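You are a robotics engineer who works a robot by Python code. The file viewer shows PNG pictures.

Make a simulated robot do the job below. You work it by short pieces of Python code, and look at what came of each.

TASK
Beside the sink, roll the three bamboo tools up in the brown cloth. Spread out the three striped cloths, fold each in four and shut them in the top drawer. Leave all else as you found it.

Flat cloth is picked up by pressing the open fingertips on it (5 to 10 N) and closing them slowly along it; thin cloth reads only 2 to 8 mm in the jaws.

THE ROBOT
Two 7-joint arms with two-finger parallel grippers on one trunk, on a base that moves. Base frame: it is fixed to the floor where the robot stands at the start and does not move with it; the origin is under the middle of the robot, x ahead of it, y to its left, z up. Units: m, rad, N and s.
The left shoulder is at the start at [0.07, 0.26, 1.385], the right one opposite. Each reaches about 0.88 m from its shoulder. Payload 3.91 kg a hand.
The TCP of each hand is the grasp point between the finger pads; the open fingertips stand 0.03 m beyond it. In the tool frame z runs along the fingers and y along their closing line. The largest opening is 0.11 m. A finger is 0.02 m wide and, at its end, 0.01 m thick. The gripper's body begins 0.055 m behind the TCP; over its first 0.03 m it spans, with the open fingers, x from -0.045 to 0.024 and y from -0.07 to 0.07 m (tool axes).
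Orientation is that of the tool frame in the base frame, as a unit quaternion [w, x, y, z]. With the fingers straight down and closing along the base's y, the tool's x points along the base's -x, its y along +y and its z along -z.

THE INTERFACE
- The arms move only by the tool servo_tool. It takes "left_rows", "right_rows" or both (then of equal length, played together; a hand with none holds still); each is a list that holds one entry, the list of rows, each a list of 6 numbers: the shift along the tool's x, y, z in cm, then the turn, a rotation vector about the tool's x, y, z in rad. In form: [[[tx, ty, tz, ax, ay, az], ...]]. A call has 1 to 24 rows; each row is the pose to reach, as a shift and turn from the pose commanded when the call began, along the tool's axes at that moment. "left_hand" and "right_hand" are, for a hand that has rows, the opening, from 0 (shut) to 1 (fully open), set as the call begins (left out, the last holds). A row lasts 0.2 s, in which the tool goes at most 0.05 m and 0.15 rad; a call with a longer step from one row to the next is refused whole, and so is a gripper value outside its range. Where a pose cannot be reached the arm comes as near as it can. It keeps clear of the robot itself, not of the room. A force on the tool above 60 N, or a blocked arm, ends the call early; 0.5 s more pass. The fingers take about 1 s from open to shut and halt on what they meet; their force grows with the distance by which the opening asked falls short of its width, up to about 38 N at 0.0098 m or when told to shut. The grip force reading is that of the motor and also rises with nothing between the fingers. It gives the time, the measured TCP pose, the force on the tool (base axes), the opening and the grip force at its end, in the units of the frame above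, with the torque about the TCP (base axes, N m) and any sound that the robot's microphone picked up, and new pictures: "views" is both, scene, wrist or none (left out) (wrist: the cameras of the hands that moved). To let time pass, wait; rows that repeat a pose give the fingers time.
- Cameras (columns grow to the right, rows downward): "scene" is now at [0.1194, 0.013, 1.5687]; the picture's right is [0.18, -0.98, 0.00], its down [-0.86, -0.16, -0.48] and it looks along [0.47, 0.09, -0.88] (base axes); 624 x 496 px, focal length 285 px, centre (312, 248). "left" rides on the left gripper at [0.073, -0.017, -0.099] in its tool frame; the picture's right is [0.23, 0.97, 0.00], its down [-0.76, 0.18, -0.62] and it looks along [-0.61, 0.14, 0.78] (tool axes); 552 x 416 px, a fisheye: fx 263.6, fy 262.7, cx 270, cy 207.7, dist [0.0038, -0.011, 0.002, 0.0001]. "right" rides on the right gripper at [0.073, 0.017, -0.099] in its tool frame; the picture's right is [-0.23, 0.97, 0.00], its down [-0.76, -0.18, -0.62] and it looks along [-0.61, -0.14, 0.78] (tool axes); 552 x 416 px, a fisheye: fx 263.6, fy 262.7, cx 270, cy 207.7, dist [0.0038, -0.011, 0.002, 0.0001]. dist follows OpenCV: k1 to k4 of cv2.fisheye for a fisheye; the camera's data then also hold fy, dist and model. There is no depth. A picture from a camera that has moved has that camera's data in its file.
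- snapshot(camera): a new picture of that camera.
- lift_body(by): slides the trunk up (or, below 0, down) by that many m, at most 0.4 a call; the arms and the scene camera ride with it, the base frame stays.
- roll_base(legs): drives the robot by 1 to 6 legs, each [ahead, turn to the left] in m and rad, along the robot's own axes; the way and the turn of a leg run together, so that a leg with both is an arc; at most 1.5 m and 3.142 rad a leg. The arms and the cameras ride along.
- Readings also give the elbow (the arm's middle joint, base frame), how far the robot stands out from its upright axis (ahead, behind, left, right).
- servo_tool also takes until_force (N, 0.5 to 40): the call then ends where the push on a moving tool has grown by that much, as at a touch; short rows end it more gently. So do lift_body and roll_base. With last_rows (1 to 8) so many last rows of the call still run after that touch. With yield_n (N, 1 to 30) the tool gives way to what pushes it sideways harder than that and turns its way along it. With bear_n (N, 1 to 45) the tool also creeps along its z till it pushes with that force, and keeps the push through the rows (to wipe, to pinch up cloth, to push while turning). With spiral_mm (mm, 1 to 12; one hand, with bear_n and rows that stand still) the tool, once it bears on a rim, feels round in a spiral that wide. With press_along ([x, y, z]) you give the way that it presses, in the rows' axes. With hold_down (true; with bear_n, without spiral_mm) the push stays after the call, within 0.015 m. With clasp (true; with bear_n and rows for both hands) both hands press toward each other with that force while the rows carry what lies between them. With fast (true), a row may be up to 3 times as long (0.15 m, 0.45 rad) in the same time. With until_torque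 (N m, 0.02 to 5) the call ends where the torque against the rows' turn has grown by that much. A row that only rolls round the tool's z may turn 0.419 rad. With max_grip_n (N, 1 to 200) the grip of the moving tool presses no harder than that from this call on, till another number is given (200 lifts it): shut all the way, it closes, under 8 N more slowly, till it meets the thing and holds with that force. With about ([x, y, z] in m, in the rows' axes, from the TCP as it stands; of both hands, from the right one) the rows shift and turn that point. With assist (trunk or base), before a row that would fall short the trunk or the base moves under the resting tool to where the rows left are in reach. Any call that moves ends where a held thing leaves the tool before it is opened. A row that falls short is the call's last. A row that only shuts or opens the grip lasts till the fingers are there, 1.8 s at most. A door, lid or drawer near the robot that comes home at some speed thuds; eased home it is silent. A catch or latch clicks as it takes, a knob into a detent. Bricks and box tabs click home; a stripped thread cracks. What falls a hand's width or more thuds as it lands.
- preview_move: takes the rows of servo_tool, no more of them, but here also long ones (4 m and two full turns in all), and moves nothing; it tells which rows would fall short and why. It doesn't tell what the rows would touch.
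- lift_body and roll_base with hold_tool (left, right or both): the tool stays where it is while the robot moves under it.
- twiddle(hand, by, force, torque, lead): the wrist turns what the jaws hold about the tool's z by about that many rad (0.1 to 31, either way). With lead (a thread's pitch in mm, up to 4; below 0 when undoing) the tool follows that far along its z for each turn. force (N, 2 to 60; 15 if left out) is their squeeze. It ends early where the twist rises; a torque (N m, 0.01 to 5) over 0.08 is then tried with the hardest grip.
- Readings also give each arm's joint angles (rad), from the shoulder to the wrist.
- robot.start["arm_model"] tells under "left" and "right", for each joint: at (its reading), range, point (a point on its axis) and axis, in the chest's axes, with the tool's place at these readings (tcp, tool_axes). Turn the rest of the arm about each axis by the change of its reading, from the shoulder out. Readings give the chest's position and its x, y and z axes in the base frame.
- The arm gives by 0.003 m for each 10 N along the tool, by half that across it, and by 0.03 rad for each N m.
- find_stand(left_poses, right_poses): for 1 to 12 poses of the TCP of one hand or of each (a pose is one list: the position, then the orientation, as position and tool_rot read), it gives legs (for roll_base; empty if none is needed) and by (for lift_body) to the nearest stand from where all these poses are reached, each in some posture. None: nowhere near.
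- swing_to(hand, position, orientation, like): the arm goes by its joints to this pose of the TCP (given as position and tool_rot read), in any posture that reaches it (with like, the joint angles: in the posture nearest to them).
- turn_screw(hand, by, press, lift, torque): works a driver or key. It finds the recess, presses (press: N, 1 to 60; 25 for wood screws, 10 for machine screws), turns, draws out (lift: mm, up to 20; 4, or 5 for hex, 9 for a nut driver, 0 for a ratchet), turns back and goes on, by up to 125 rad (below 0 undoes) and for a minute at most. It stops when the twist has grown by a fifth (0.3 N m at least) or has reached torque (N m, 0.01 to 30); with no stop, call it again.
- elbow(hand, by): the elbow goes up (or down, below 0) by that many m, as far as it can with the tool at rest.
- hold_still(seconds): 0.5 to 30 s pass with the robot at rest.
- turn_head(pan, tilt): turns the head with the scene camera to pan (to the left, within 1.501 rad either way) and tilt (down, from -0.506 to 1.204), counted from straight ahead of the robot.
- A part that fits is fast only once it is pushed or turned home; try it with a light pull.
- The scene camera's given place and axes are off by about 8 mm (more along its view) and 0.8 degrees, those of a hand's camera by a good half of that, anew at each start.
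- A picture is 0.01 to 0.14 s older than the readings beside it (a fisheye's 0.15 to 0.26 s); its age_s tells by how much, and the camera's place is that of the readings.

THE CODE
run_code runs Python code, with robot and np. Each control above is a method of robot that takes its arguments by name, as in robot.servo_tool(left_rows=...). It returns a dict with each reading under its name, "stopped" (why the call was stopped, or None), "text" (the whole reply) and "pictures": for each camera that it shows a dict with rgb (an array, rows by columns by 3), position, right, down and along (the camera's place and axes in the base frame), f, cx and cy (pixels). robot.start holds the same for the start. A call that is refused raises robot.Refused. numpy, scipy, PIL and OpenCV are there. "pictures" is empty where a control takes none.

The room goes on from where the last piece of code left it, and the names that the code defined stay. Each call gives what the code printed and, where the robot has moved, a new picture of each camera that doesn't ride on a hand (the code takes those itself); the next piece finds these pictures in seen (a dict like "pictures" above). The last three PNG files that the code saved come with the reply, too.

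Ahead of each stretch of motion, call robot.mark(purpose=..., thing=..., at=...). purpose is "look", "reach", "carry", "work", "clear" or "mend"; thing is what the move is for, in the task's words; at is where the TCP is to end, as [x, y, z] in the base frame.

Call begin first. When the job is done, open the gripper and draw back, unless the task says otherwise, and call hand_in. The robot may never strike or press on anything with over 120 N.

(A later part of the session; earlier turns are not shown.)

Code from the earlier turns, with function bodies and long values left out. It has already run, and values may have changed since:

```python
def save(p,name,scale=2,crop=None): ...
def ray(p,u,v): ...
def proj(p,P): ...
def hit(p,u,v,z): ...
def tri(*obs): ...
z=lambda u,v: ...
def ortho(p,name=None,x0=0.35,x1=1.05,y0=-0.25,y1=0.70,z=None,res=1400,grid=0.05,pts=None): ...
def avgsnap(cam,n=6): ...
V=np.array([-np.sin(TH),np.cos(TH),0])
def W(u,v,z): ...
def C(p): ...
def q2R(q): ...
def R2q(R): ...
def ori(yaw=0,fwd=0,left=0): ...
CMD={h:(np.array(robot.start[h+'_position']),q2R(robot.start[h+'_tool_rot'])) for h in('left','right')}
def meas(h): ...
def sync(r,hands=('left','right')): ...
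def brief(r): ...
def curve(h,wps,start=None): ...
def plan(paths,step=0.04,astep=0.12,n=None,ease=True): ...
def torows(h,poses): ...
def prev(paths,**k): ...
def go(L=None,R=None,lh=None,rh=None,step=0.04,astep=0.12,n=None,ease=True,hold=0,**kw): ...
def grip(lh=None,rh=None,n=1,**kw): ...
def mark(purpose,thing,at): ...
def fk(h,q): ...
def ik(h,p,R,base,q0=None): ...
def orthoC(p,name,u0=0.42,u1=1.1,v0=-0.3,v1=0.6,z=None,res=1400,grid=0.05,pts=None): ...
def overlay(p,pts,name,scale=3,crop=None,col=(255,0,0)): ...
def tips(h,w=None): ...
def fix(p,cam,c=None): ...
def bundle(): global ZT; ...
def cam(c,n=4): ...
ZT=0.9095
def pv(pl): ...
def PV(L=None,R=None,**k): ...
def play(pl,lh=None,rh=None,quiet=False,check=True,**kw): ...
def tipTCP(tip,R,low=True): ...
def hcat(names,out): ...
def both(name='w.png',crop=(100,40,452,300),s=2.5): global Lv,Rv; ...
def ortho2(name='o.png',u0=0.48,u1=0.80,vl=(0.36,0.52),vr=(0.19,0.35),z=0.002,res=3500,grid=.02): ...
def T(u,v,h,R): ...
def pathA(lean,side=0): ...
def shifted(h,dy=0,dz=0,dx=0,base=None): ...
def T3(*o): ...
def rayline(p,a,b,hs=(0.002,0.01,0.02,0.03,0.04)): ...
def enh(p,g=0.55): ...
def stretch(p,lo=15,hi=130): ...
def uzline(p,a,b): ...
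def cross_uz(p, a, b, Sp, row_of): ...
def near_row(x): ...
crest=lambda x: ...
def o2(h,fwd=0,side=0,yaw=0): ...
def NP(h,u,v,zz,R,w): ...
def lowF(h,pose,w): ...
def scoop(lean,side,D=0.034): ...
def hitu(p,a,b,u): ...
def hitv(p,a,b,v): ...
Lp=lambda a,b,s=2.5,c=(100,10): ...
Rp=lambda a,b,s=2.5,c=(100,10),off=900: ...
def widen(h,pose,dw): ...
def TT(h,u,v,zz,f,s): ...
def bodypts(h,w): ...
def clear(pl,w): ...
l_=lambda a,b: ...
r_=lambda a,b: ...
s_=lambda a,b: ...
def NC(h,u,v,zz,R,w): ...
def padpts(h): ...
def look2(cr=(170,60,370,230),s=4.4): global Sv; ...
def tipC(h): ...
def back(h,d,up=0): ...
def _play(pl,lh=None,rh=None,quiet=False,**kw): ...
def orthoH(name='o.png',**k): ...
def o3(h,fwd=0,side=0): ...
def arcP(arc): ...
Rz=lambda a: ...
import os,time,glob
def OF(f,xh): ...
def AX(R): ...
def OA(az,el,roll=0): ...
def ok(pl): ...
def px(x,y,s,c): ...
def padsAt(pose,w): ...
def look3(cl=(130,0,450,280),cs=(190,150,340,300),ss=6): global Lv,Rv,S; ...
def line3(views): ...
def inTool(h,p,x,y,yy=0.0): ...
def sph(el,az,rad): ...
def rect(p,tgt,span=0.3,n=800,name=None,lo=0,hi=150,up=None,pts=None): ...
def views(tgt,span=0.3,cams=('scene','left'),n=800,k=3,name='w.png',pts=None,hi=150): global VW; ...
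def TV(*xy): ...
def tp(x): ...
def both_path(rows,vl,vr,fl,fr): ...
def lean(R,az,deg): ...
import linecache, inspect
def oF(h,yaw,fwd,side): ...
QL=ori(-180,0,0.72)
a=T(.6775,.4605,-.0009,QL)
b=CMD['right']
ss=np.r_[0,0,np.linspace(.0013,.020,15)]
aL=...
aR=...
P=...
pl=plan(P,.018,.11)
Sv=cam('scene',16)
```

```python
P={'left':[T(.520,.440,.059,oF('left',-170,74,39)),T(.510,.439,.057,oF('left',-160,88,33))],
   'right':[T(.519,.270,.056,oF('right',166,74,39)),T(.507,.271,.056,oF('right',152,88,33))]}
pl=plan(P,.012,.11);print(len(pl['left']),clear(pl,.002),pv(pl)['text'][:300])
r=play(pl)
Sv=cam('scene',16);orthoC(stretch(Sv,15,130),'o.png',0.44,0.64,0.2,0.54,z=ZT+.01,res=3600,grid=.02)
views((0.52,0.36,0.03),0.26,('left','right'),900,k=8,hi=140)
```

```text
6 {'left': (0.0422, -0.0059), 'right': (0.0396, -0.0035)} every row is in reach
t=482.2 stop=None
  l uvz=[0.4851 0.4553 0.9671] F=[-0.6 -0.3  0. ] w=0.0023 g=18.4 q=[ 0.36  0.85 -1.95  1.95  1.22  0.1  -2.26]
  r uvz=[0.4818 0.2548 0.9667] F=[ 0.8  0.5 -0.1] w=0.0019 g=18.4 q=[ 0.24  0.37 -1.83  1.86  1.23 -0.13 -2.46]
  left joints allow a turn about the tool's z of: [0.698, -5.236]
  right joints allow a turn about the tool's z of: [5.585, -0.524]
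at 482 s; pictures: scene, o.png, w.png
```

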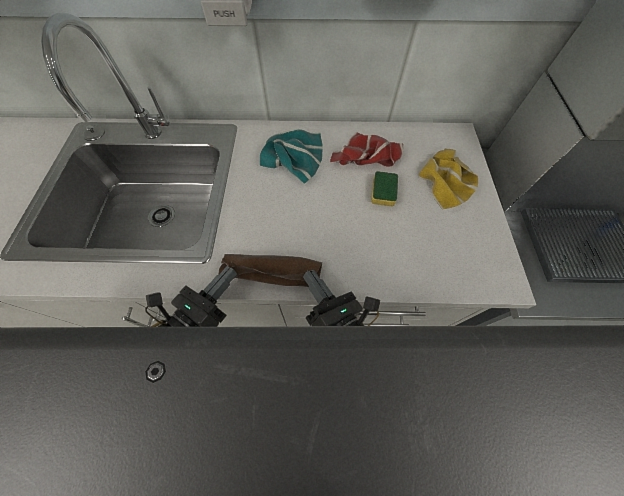

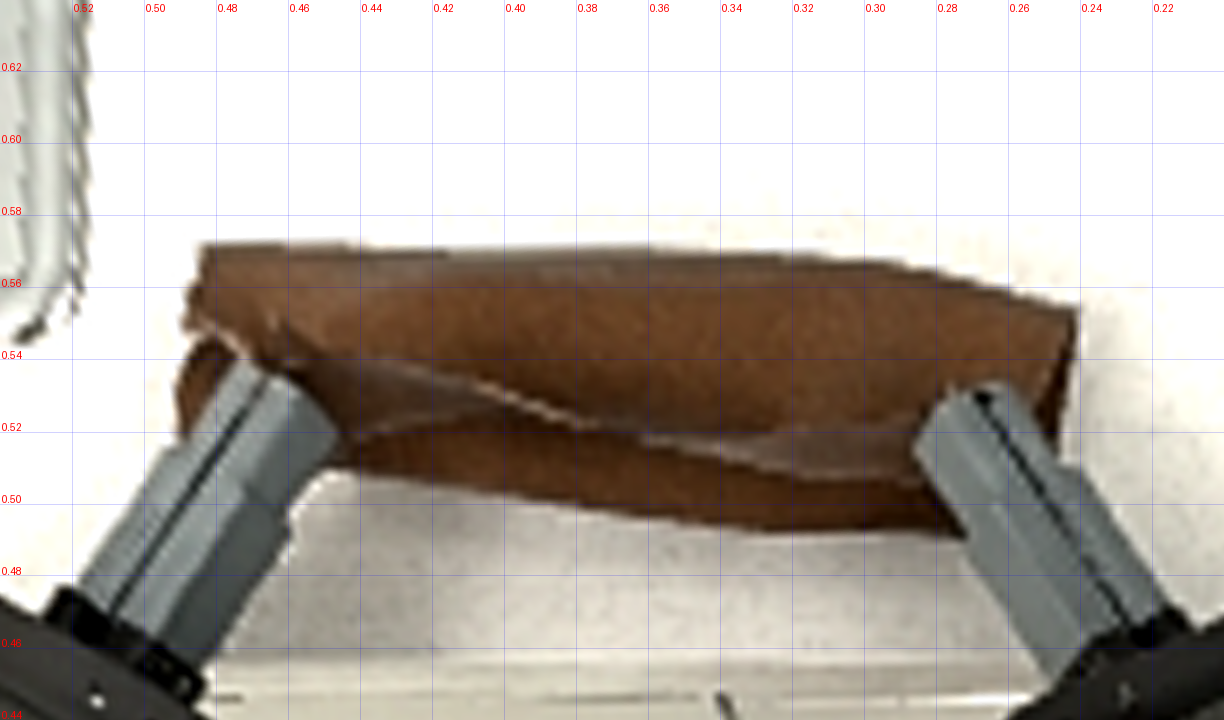

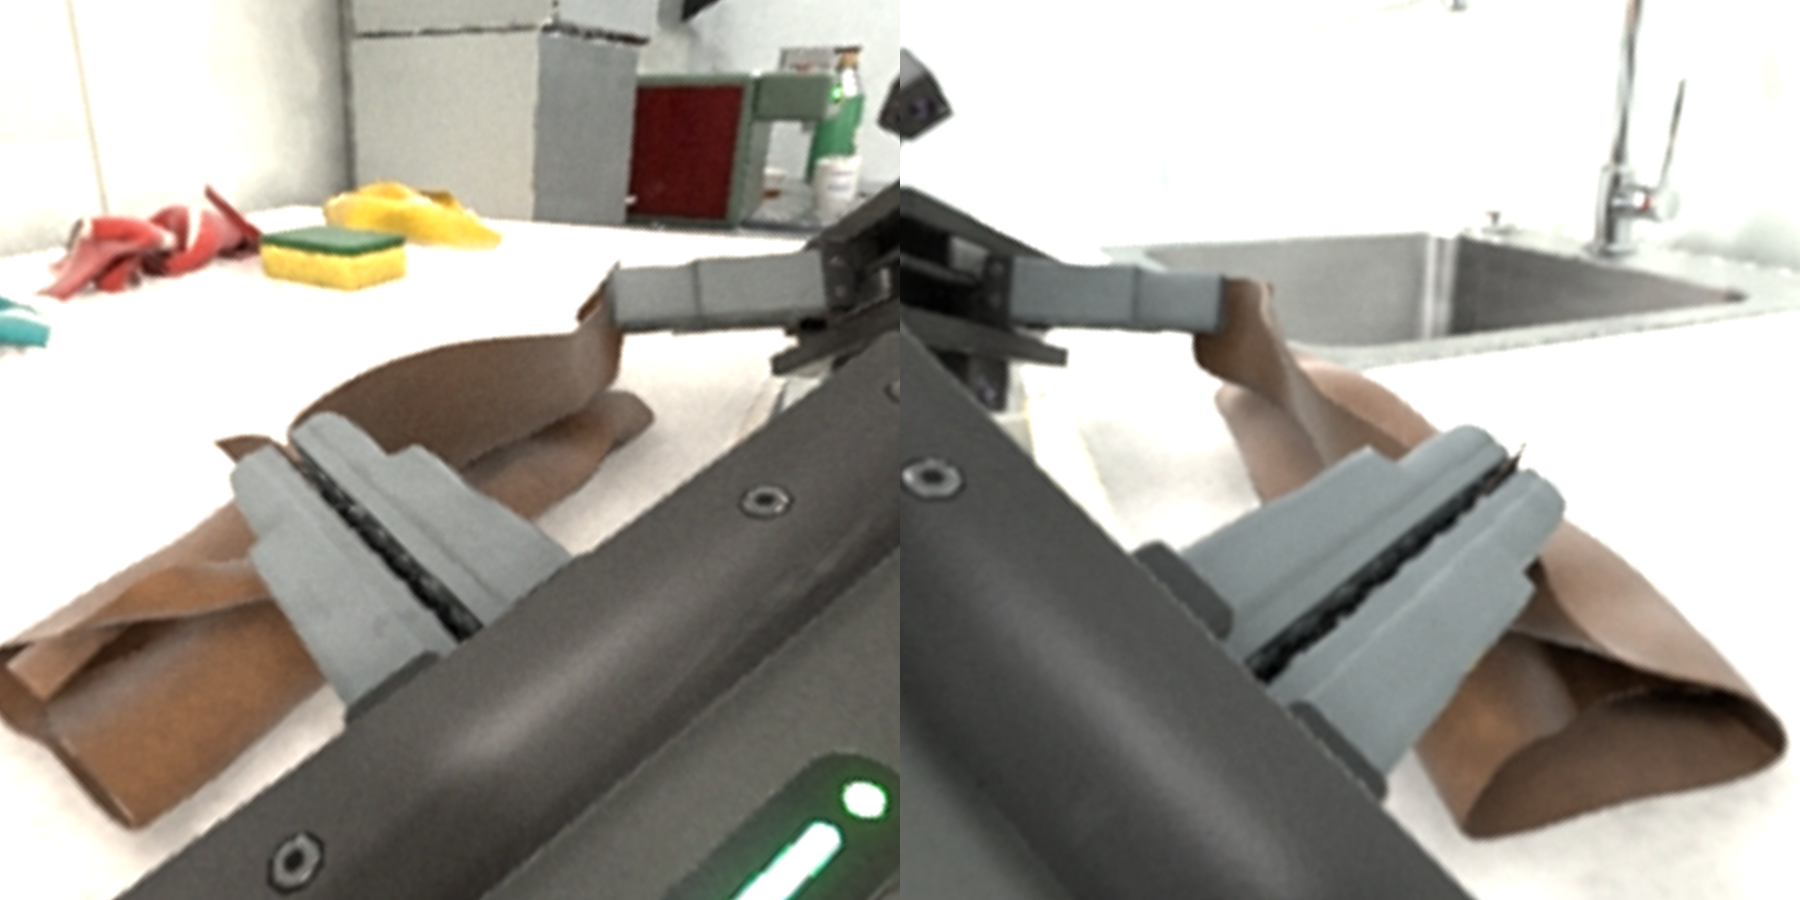

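```python
P={'left':[T(.499,.440,.055,oF('left',-163,89,29)),T(.491,.441,.044,oF('left',-165,91,26)),T(.488,.442,.032,oF('left',-166,93,24))],
   'right':[T(.497,.270,.054,oF('right',157,89,29)),T(.488,.269,.043,oF('right',160,91,26)),T(.483,.268,.032,oF('right',162,93,24))]}
pl=plan(P,.008,.11);cl=clear({h:pl[h][2:] for h in pl},.002);t=pv(pl)['text'];print(len(pl['left']),cl,t[:300])
if min(min(c) for c in cl.values())>0 and 'every' in t:
    r=play(pl)
    Sv=cam('scene',16);orthoC(stretch(Sv,15,130),'o.png',0.44,0.64,0.2,0.54,z=ZT+.01,res=3600,grid=.02)
    views((0.52,0.36,0.02),0.26,('left','right'),900,k=8,hi=140)
```

```text
7 {'left': (0.0175, 0.0119), 'right': (0.0165, 0.0171)} every row is in reach
t=484.3 stop=None
  l uvz=[0.4606 0.4535 0.9396] F=[-0.6 -0.1  0.4] w=0.0023 g=18.0 q=[ 0.05  0.73 -1.66  1.81  1.26  0.22 -2.45]
  r uvz=[0.4562 0.2563 0.941 ] F=[1.2 0.6 1.2] w=0.0019 g=18.0 q=[ 0.    0.26 -1.61  1.66  1.23  0.11 -2.69]
  left joints allow a turn about the tool's z of: [0.524, -5.585]
  right joints allow a turn about the tool's z of: [6.109, -0.349]
at 484 s; pictures: scene, o.png, w.png
```

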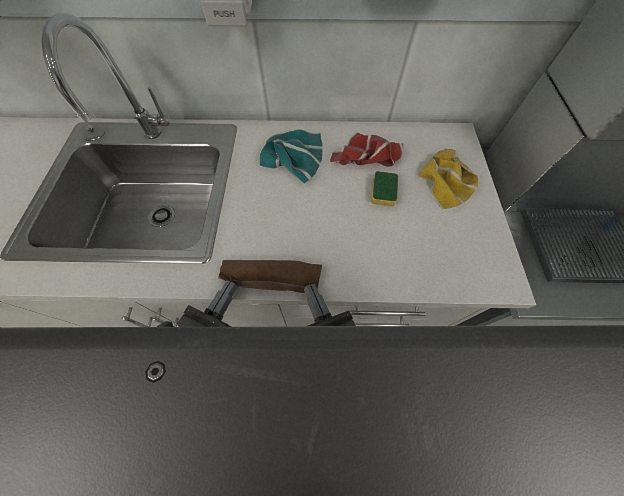

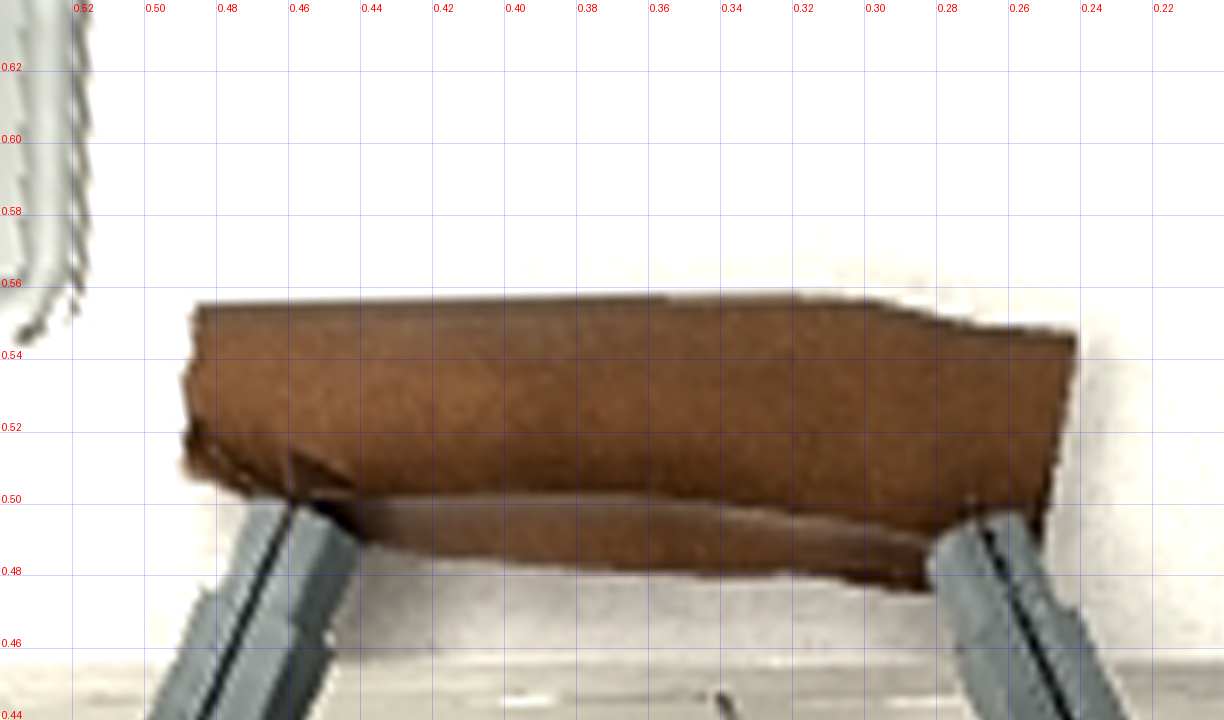

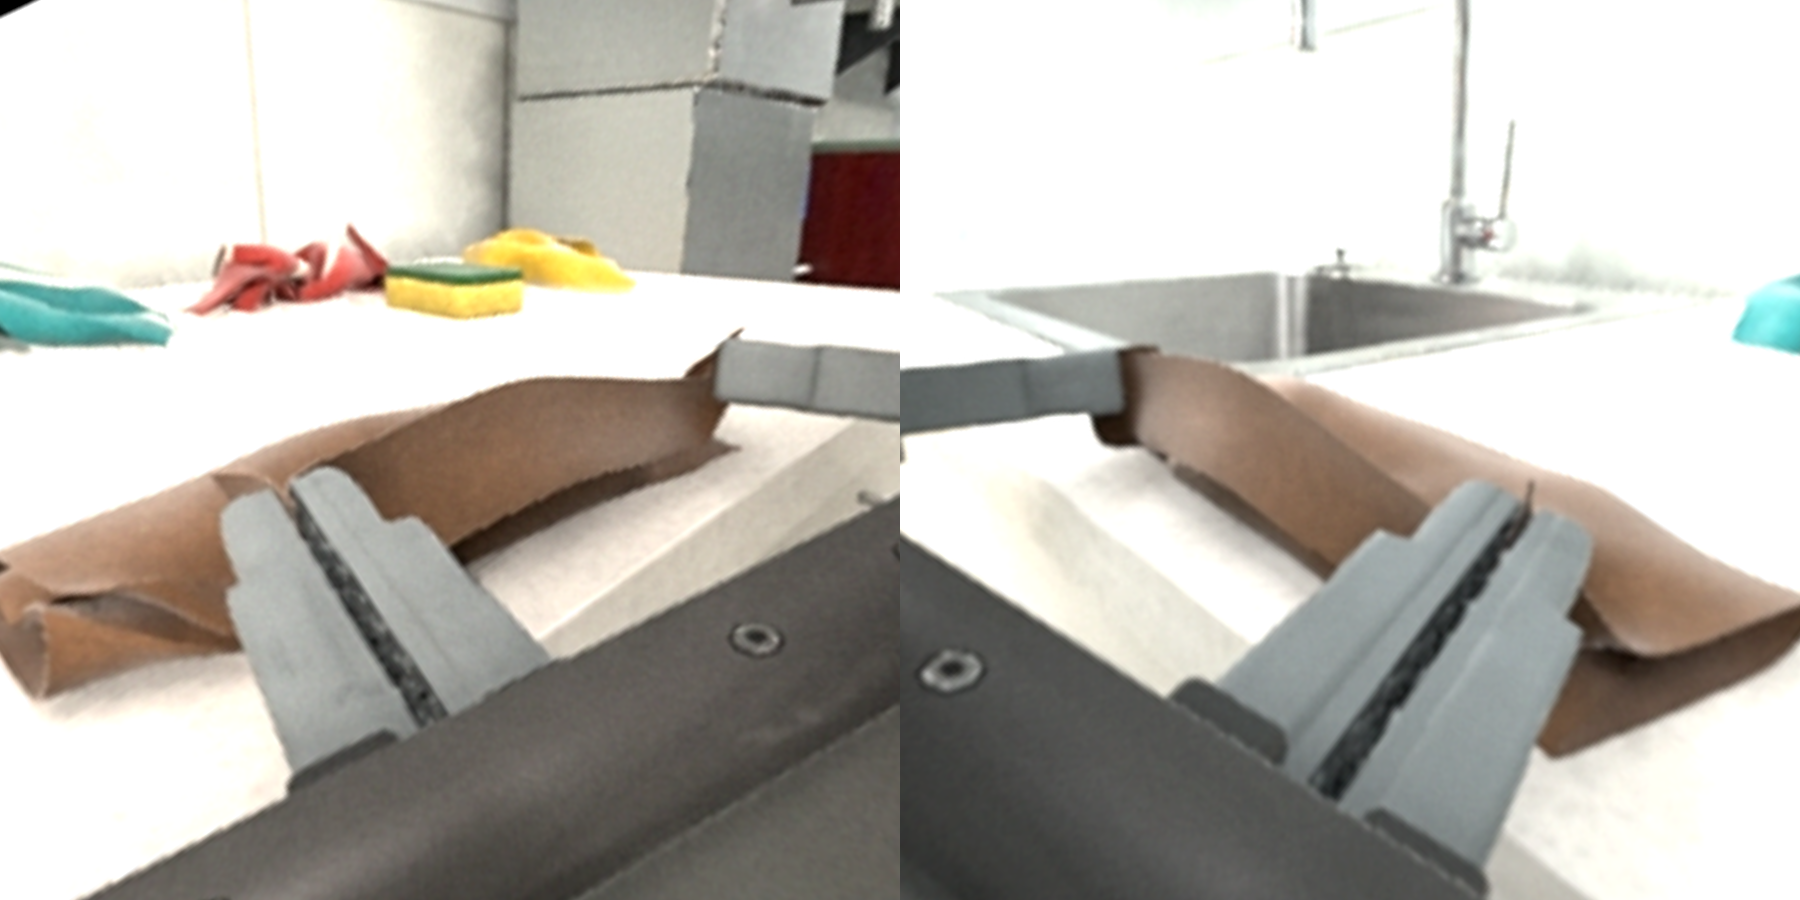

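```python
mark('clear','roll of brown cloth',back('right',.04)[0])
pl={h:[(back(h,d,-dz)[0]+V*dv*(1 if h=='left' else -1),CMD[h][1]) for d,dz,dv in[(.001,.002,0),(.005,.005,.002),(.014,.008,.005),(.028,.009,.007),(.045,.008,.008)]] for h in('left','right')}
print(clear(pl,.03))
r=play(pl,lh=0.03,rh=0.022,max_grip_n=200)
time.sleep(1)
Sv=cam('scene',16);orthoC(stretch(Sv,15,130),'o.png',0.42,0.62,0.2,0.54,z=ZT+.01,res=3600,grid=.02)
views((0.51,0.36,0.015),0.26,('left','right'),900,k=8,hi=140)
```

```text
{'left': (0.0053, 0.0221), 'right': (0.0038, 0.0287)}
t=485.9 stop=None
  l uvz=[0.4198 0.4801 0.9295] F=[ 0.  -0.4  0. ] w=0.0300 g=0.0 q=[-0.12  0.77 -1.53  1.78  1.23  0.36 -2.42]
  r uvz=[0.415  0.2294 0.9304] F=[1.3 0.6 0.2] w=0.0220 g=0.1 q=[-0.11  0.32 -1.58  1.68  1.22  0.23 -2.69]
  left joints allow a turn about the tool's z of: [0.524, -5.585]
  right joints allow a turn about the tool's z of: [6.109, -0.349]
at 486 s; pictures: scene, o.png, w.png
```

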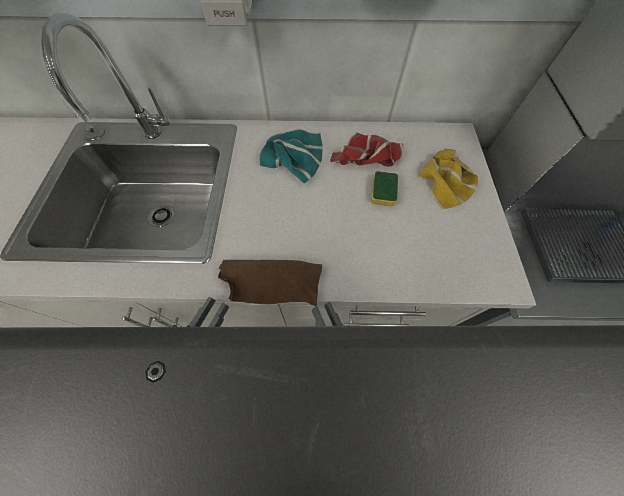

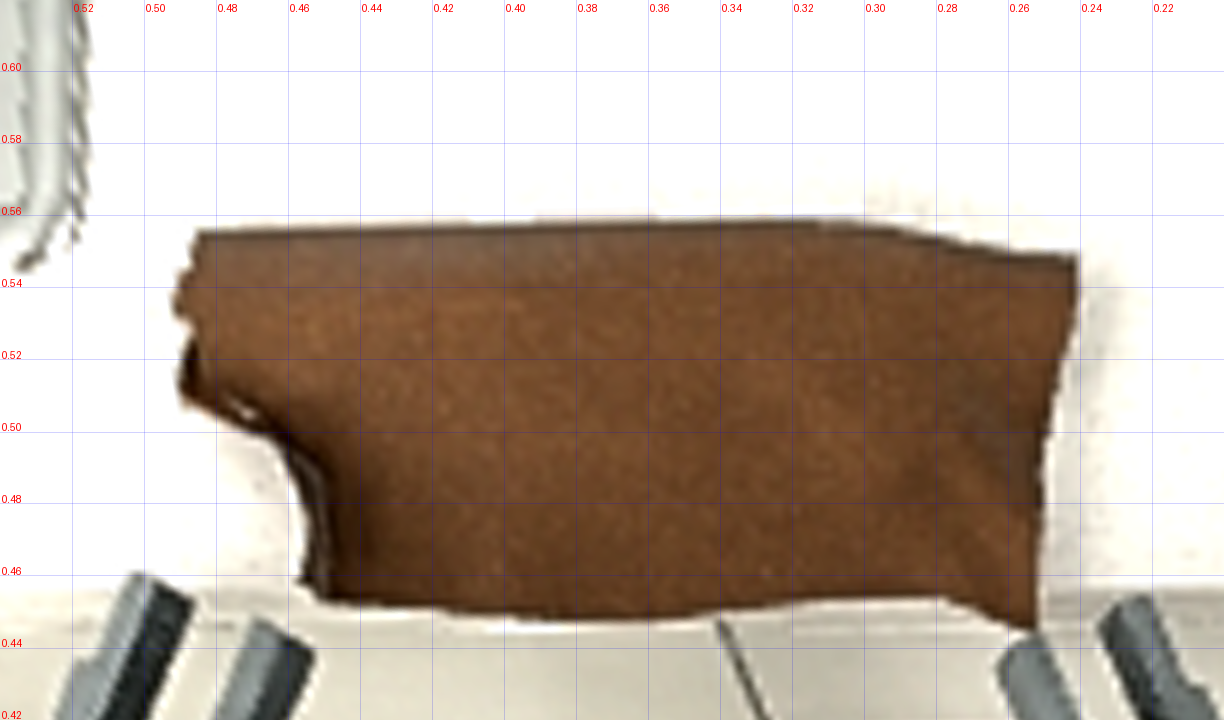

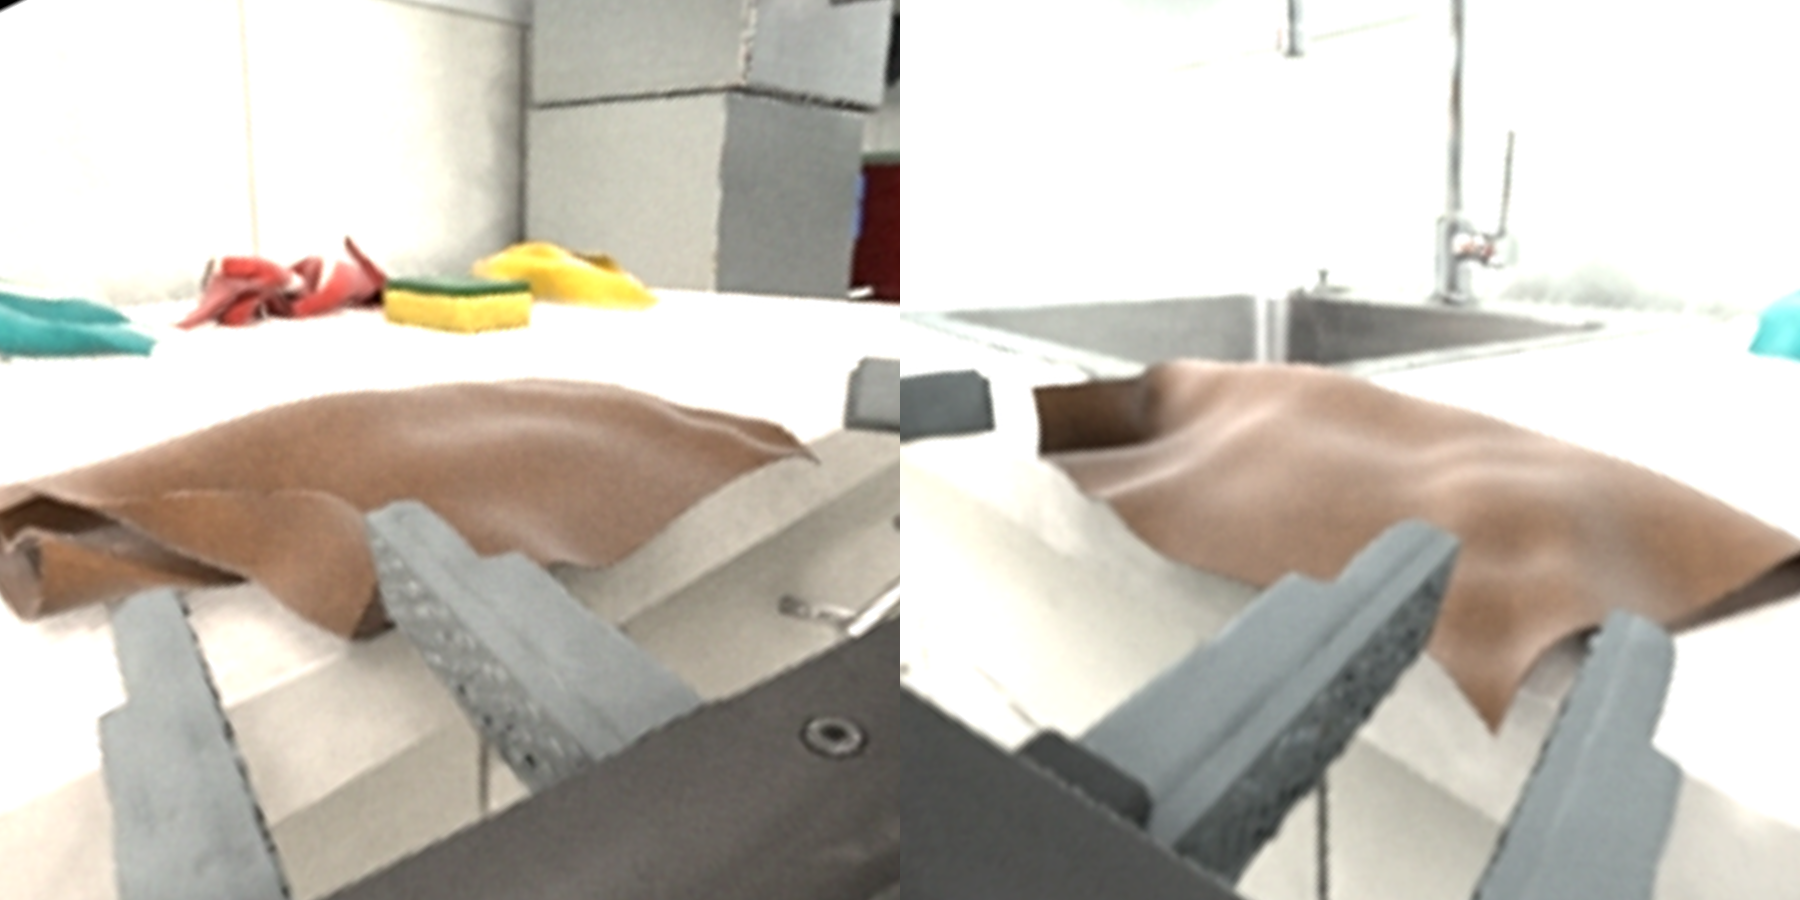

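```python
Lw=[T(.452,.490,.050,oF('left',-150,72,38)),T(.478,.515,.052,oF('left',-118,42,46)),T(.500,.522,.036,o2('left',15,46))]
Rw=[T(.448,.222,.050,oF('right',148,72,38)),T(.472,.205,.052,oF('right',118,42,46)),T(.492,.208,.036,o2('right',15,46))]
pl=plan({'left':Lw,'right':Rw},.03,.13);cl=clear(pl,.03);t=pv(pl)['text'];print(len(pl['left']),cl,t[:300])
if min(min(c) for c in cl.values())>0 and 'every' in t:
    mark('reach','ends of the roll of brown cloth',T(.495,.265,.012,o2('right',15,46))[0])
    r=play(pl,lh=0.03,rh=0.03)
    Sv=cam('scene',16);orthoC(stretch(Sv,15,130),'o.png',0.42,0.62,0.2,0.54,z=ZT+.01,res=3600,grid=.02)
    views((0.52,0.48,0.012),0.11,('left',),900,k=10,hi=140,name='w1.png');VL=VW
    views((0.515,0.25,0.012),0.11,('right',),900,k=10,hi=140,name='w2.png');VR=VW
```

```text
21 {'left': (0.0101, 0.0343), 'right': (0.0116, 0.0348)} every row is in reach
t=490.5 stop=None
  l uvz=[0.4949 0.5437 0.965 ] F=[-0.9  0.2  0.2] w=0.0300 g=0.0 q=[ 0.66  1.26 -1.41  2.04 -0.42  0.1   0.33]
  r uvz=[0.4872 0.1865 0.9657] F=[0.7 0.6 0.1] w=0.0300 g=0.1 q=[ 0.9   0.77 -1.8   2.21 -0.23 -0.53  0.6 ]
  left joints allow a turn about the tool's z of: [3.316, -2.618]
  right joints allow a turn about the tool's z of: [2.443, -3.491]
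at 491 s; pictures: scene, o.png, w1.png, w2.png
```

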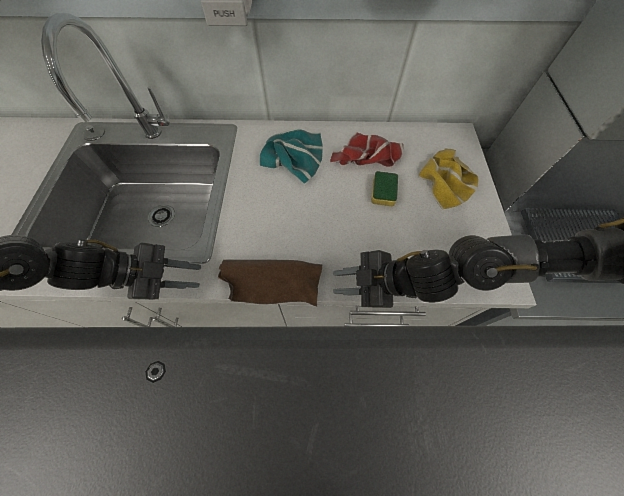

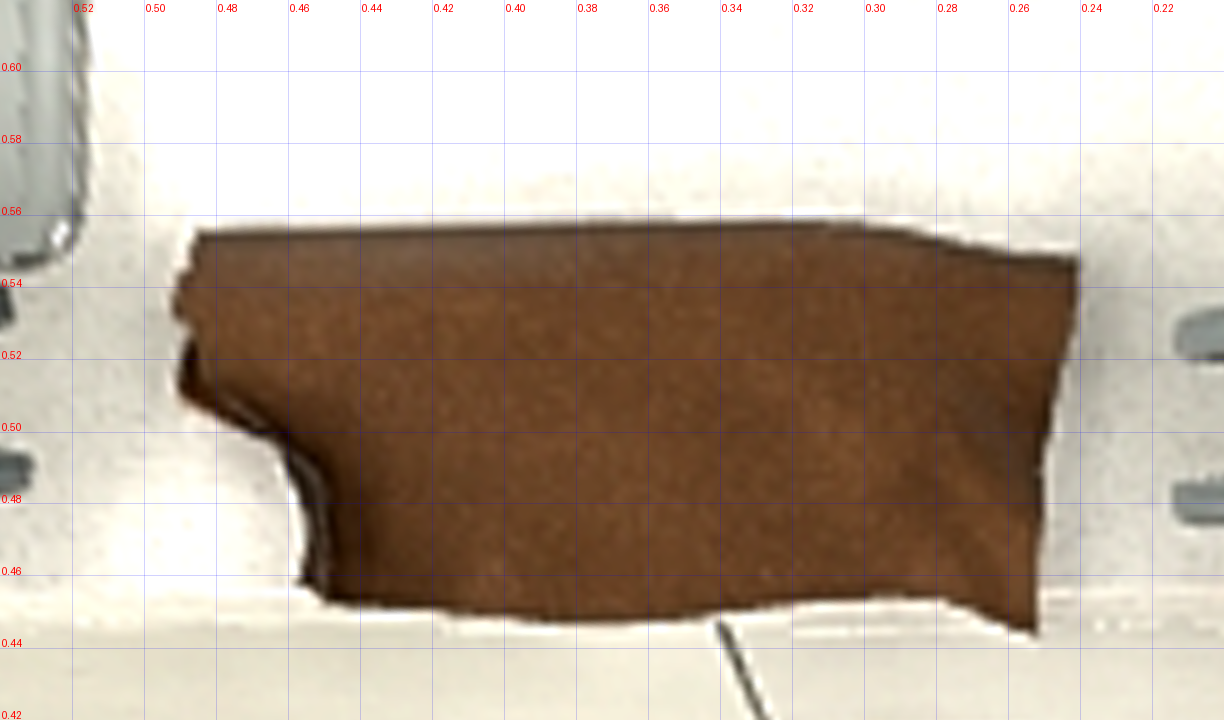

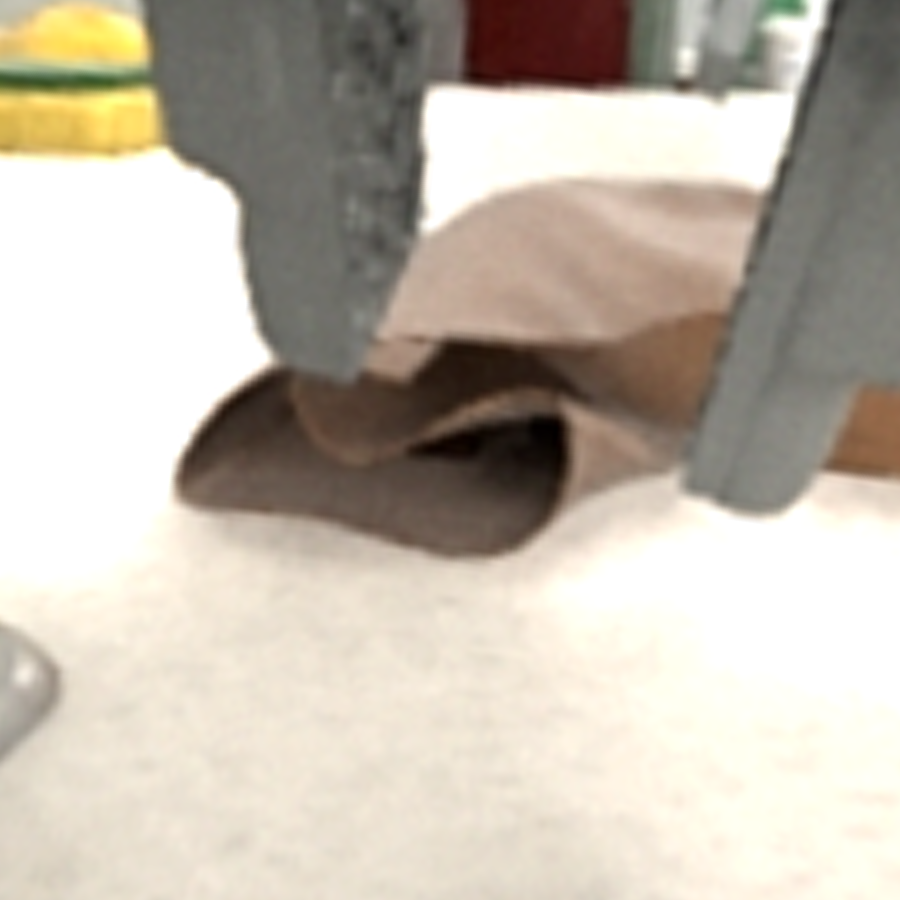

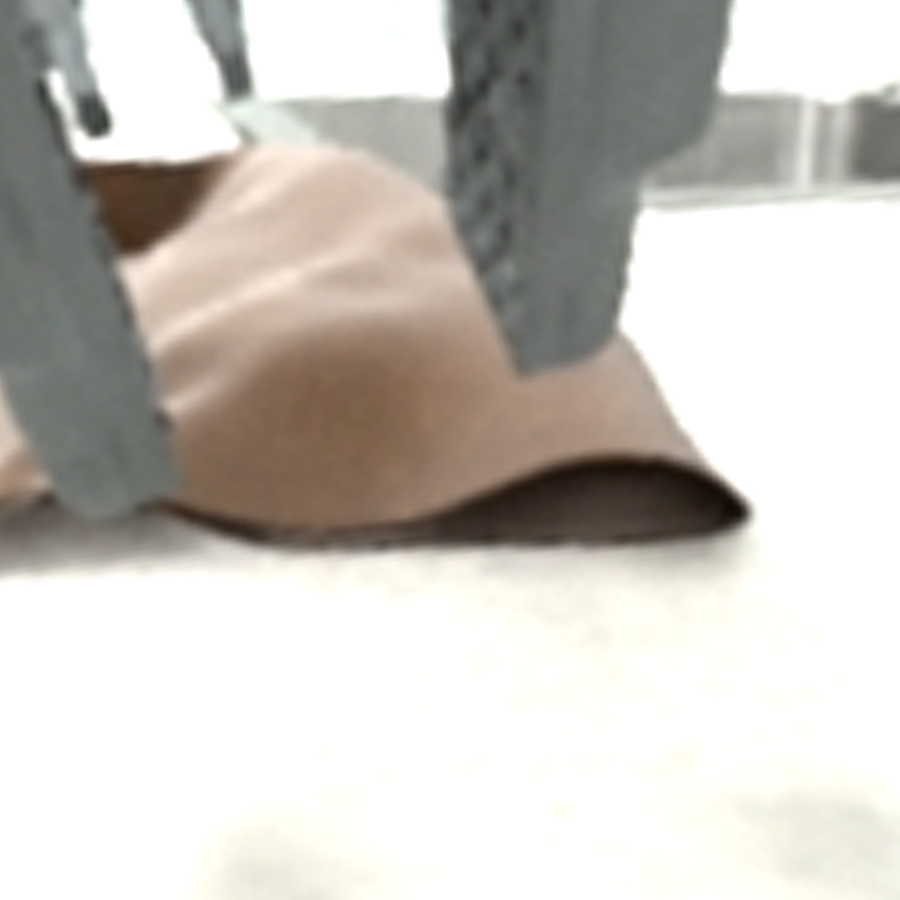

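```python
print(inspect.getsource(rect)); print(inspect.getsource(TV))
def hitv(p,x,y,v):
    o,d=p['position'],ray(p,x,y) if 'ray' in globals() else None
    o=np.array(o);t=(v-o@V)/(d@V);return C(o+t*d)-[0,0,ZT]
for nm,xy in dict(far=(750,517),top=(620,462),dip=(330,530),b1=(250,545),b2=(170,507),tail=(20,500)).items():
    print('R',nm,[hitv(VR['right'],*xy,v).round(3) for v in (0.243,0.252)])
for nm,xy in dict(far=(180,485),bot=(470,555),wall=(565,470),top=(545,395),dip=(360,460),hem=(410,378),outer=(530,345)).items():
    print('L',nm,[hitv(VL['left'],*xy,v).round(3) for v in (0.488,)])
```

```text
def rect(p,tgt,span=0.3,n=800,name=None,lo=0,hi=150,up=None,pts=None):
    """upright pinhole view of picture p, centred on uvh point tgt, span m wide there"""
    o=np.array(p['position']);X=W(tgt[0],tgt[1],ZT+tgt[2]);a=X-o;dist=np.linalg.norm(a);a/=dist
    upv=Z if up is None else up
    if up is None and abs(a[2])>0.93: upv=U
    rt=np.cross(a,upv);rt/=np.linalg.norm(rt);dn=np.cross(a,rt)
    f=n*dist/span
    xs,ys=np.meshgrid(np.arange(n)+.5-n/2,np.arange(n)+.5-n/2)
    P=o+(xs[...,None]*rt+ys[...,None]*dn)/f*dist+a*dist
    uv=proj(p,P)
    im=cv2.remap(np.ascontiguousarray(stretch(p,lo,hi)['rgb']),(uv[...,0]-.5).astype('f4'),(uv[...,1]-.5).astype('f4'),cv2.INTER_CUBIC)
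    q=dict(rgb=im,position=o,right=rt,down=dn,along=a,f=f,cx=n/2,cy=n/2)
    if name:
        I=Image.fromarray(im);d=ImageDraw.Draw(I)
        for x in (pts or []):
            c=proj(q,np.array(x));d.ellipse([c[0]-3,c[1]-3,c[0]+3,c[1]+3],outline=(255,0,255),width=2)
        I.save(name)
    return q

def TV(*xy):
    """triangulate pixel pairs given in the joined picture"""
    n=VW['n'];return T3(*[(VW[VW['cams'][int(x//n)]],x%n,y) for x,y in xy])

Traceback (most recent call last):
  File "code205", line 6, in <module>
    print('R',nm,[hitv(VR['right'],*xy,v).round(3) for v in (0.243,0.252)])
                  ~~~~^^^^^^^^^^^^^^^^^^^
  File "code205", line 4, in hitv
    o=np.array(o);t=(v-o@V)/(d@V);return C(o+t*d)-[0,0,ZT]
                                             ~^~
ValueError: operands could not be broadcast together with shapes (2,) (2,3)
at 491 s; pictures: none, as the robot has not moved
```

```python
def hitv(p,x,y,v):
    o,d=ray(p,x,y);o=np.array(o);t=(v-o@V)/(d@V);return C(o+t*d)-[0,0,ZT]
for nm,xy in dict(far=(750,517),top=(620,462),dip=(330,530),b1=(250,545),b2=(170,507),tail=(20,500)).items():
    print('R',nm,[hitv(VR['right'],*xy,v).round(3) for v in (0.243,0.252)])
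for nm,xy in dict(far=(180,485),bot=(470,555),wall=(565,470),top=(545,395),dip=(360,460),hem=(410,378),outer=(530,345)).items():
    print('L',nm,[hitv(VL['left'],*xy,v).round(3) for v in (0.488,)])
views((0.49,0.255,0.01),0.07,('right',),900,k=30,hi=90,name='w2.png');VR2=VW
views((0.50,0.465,0.012),0.12,('left',),900,k=30,hi=110,name='w1.png');VL2=VW
```

```text
R far [array([0.552, 0.243, 0.003]), array([ 0.556,  0.252, -0.001])]
R top [array([0.534, 0.243, 0.011]), array([0.538, 0.252, 0.008])]
R dip [array([0.499, 0.243, 0.005]), array([0.5  , 0.252, 0.002])]
R b1 [array([0.49 , 0.243, 0.004]), array([0.49 , 0.252, 0.001])]
R b2 [array([0.481, 0.243, 0.01 ]), array([0.481, 0.252, 0.007])]
R tail [array([0.464, 0.243, 0.012]), array([0.464, 0.252, 0.009])]
L far [array([0.552, 0.488, 0.008])]
L bot [array([0.516, 0.488, 0.002])]
L wall [array([0.504, 0.488, 0.013])]
L top [array([0.507, 0.488, 0.022])]
L dip [array([0.529, 0.488, 0.012])]
L hem [array([0.523, 0.488, 0.023])]
L outer [array([0.509, 0.488, 0.028])]
at 491 s; pictures: w2.png, w1.png
```

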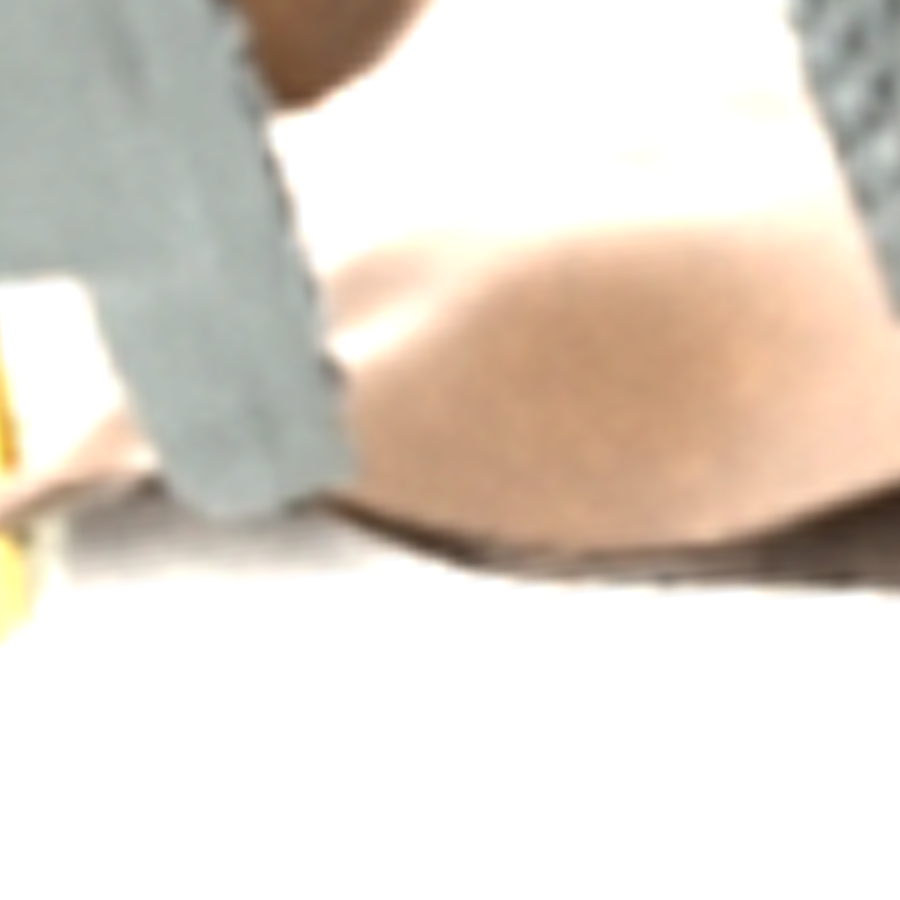

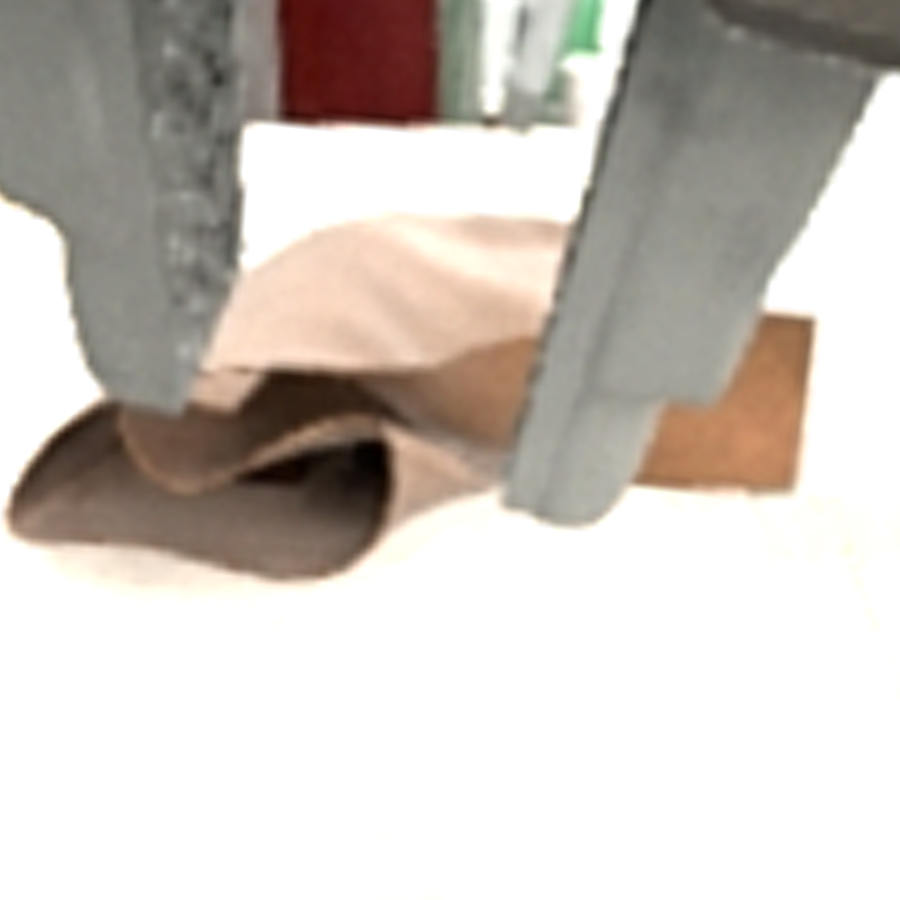

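```python
QL=o2('left',3,20);QR=o2('right',3,8)
Lw=[T(.508,.497,.046,o2('left',8,32)),T(.511,.483,.036,QL)]
Rw=[T(.492,.240,.042,o2('right',8,24)),T(.493,.256,.026,QR)]
pl=plan({'left':Lw,'right':Rw},.025,.12);cl=clear(pl,.046);t=pv(pl)['text'];print(len(pl['left']),cl,t[:300])
if min(min(c) for c in cl.values())>0 and 'every' in t:
    r=play(pl,lh=0.044,rh=0.046)
    Sv=cam('scene',16);save(stretch(Sv,15,130),'s.png',8,(200,235,345,320))
    views((0.51,0.475,0.012),0.11,('left',),800,k=10,hi=140,name='w1.png',pts=padsAt(T(.511,.482,.008,QL),.044));VL=VW
    views((0.50,0.26,0.008),0.11,('right',),800,k=10,hi=140,name='w2.png',pts=padsAt(T(.493,.257,.003,QR),.046));VR=VW
```

```text
7 {'left': (0.0253, 0.0433), 'right': (0.0234, 0.0466)} every row is in reach
t=492.5 stop=None
  l uvz=[0.51   0.4927 0.9731] F=[-0.4 -0.   0.1] w=0.0441 g=0.0 q=[ 0.99  0.93 -1.44  2.19 -1.11 -0.37  1.03]
  r uvz=[0.4916 0.2517 0.9656] F=[0.9 0.4 0.3] w=0.0460 g=0.2 q=[ 1.38  0.02 -1.97  2.01 -1.17 -0.44  1.96]
  left joints allow a turn about the tool's z of: [4.014, -1.92]
  right joints allow a turn about the tool's z of: [1.047, -5.061]
at 492 s; pictures: scene, s.png, w1.png, w2.png
```

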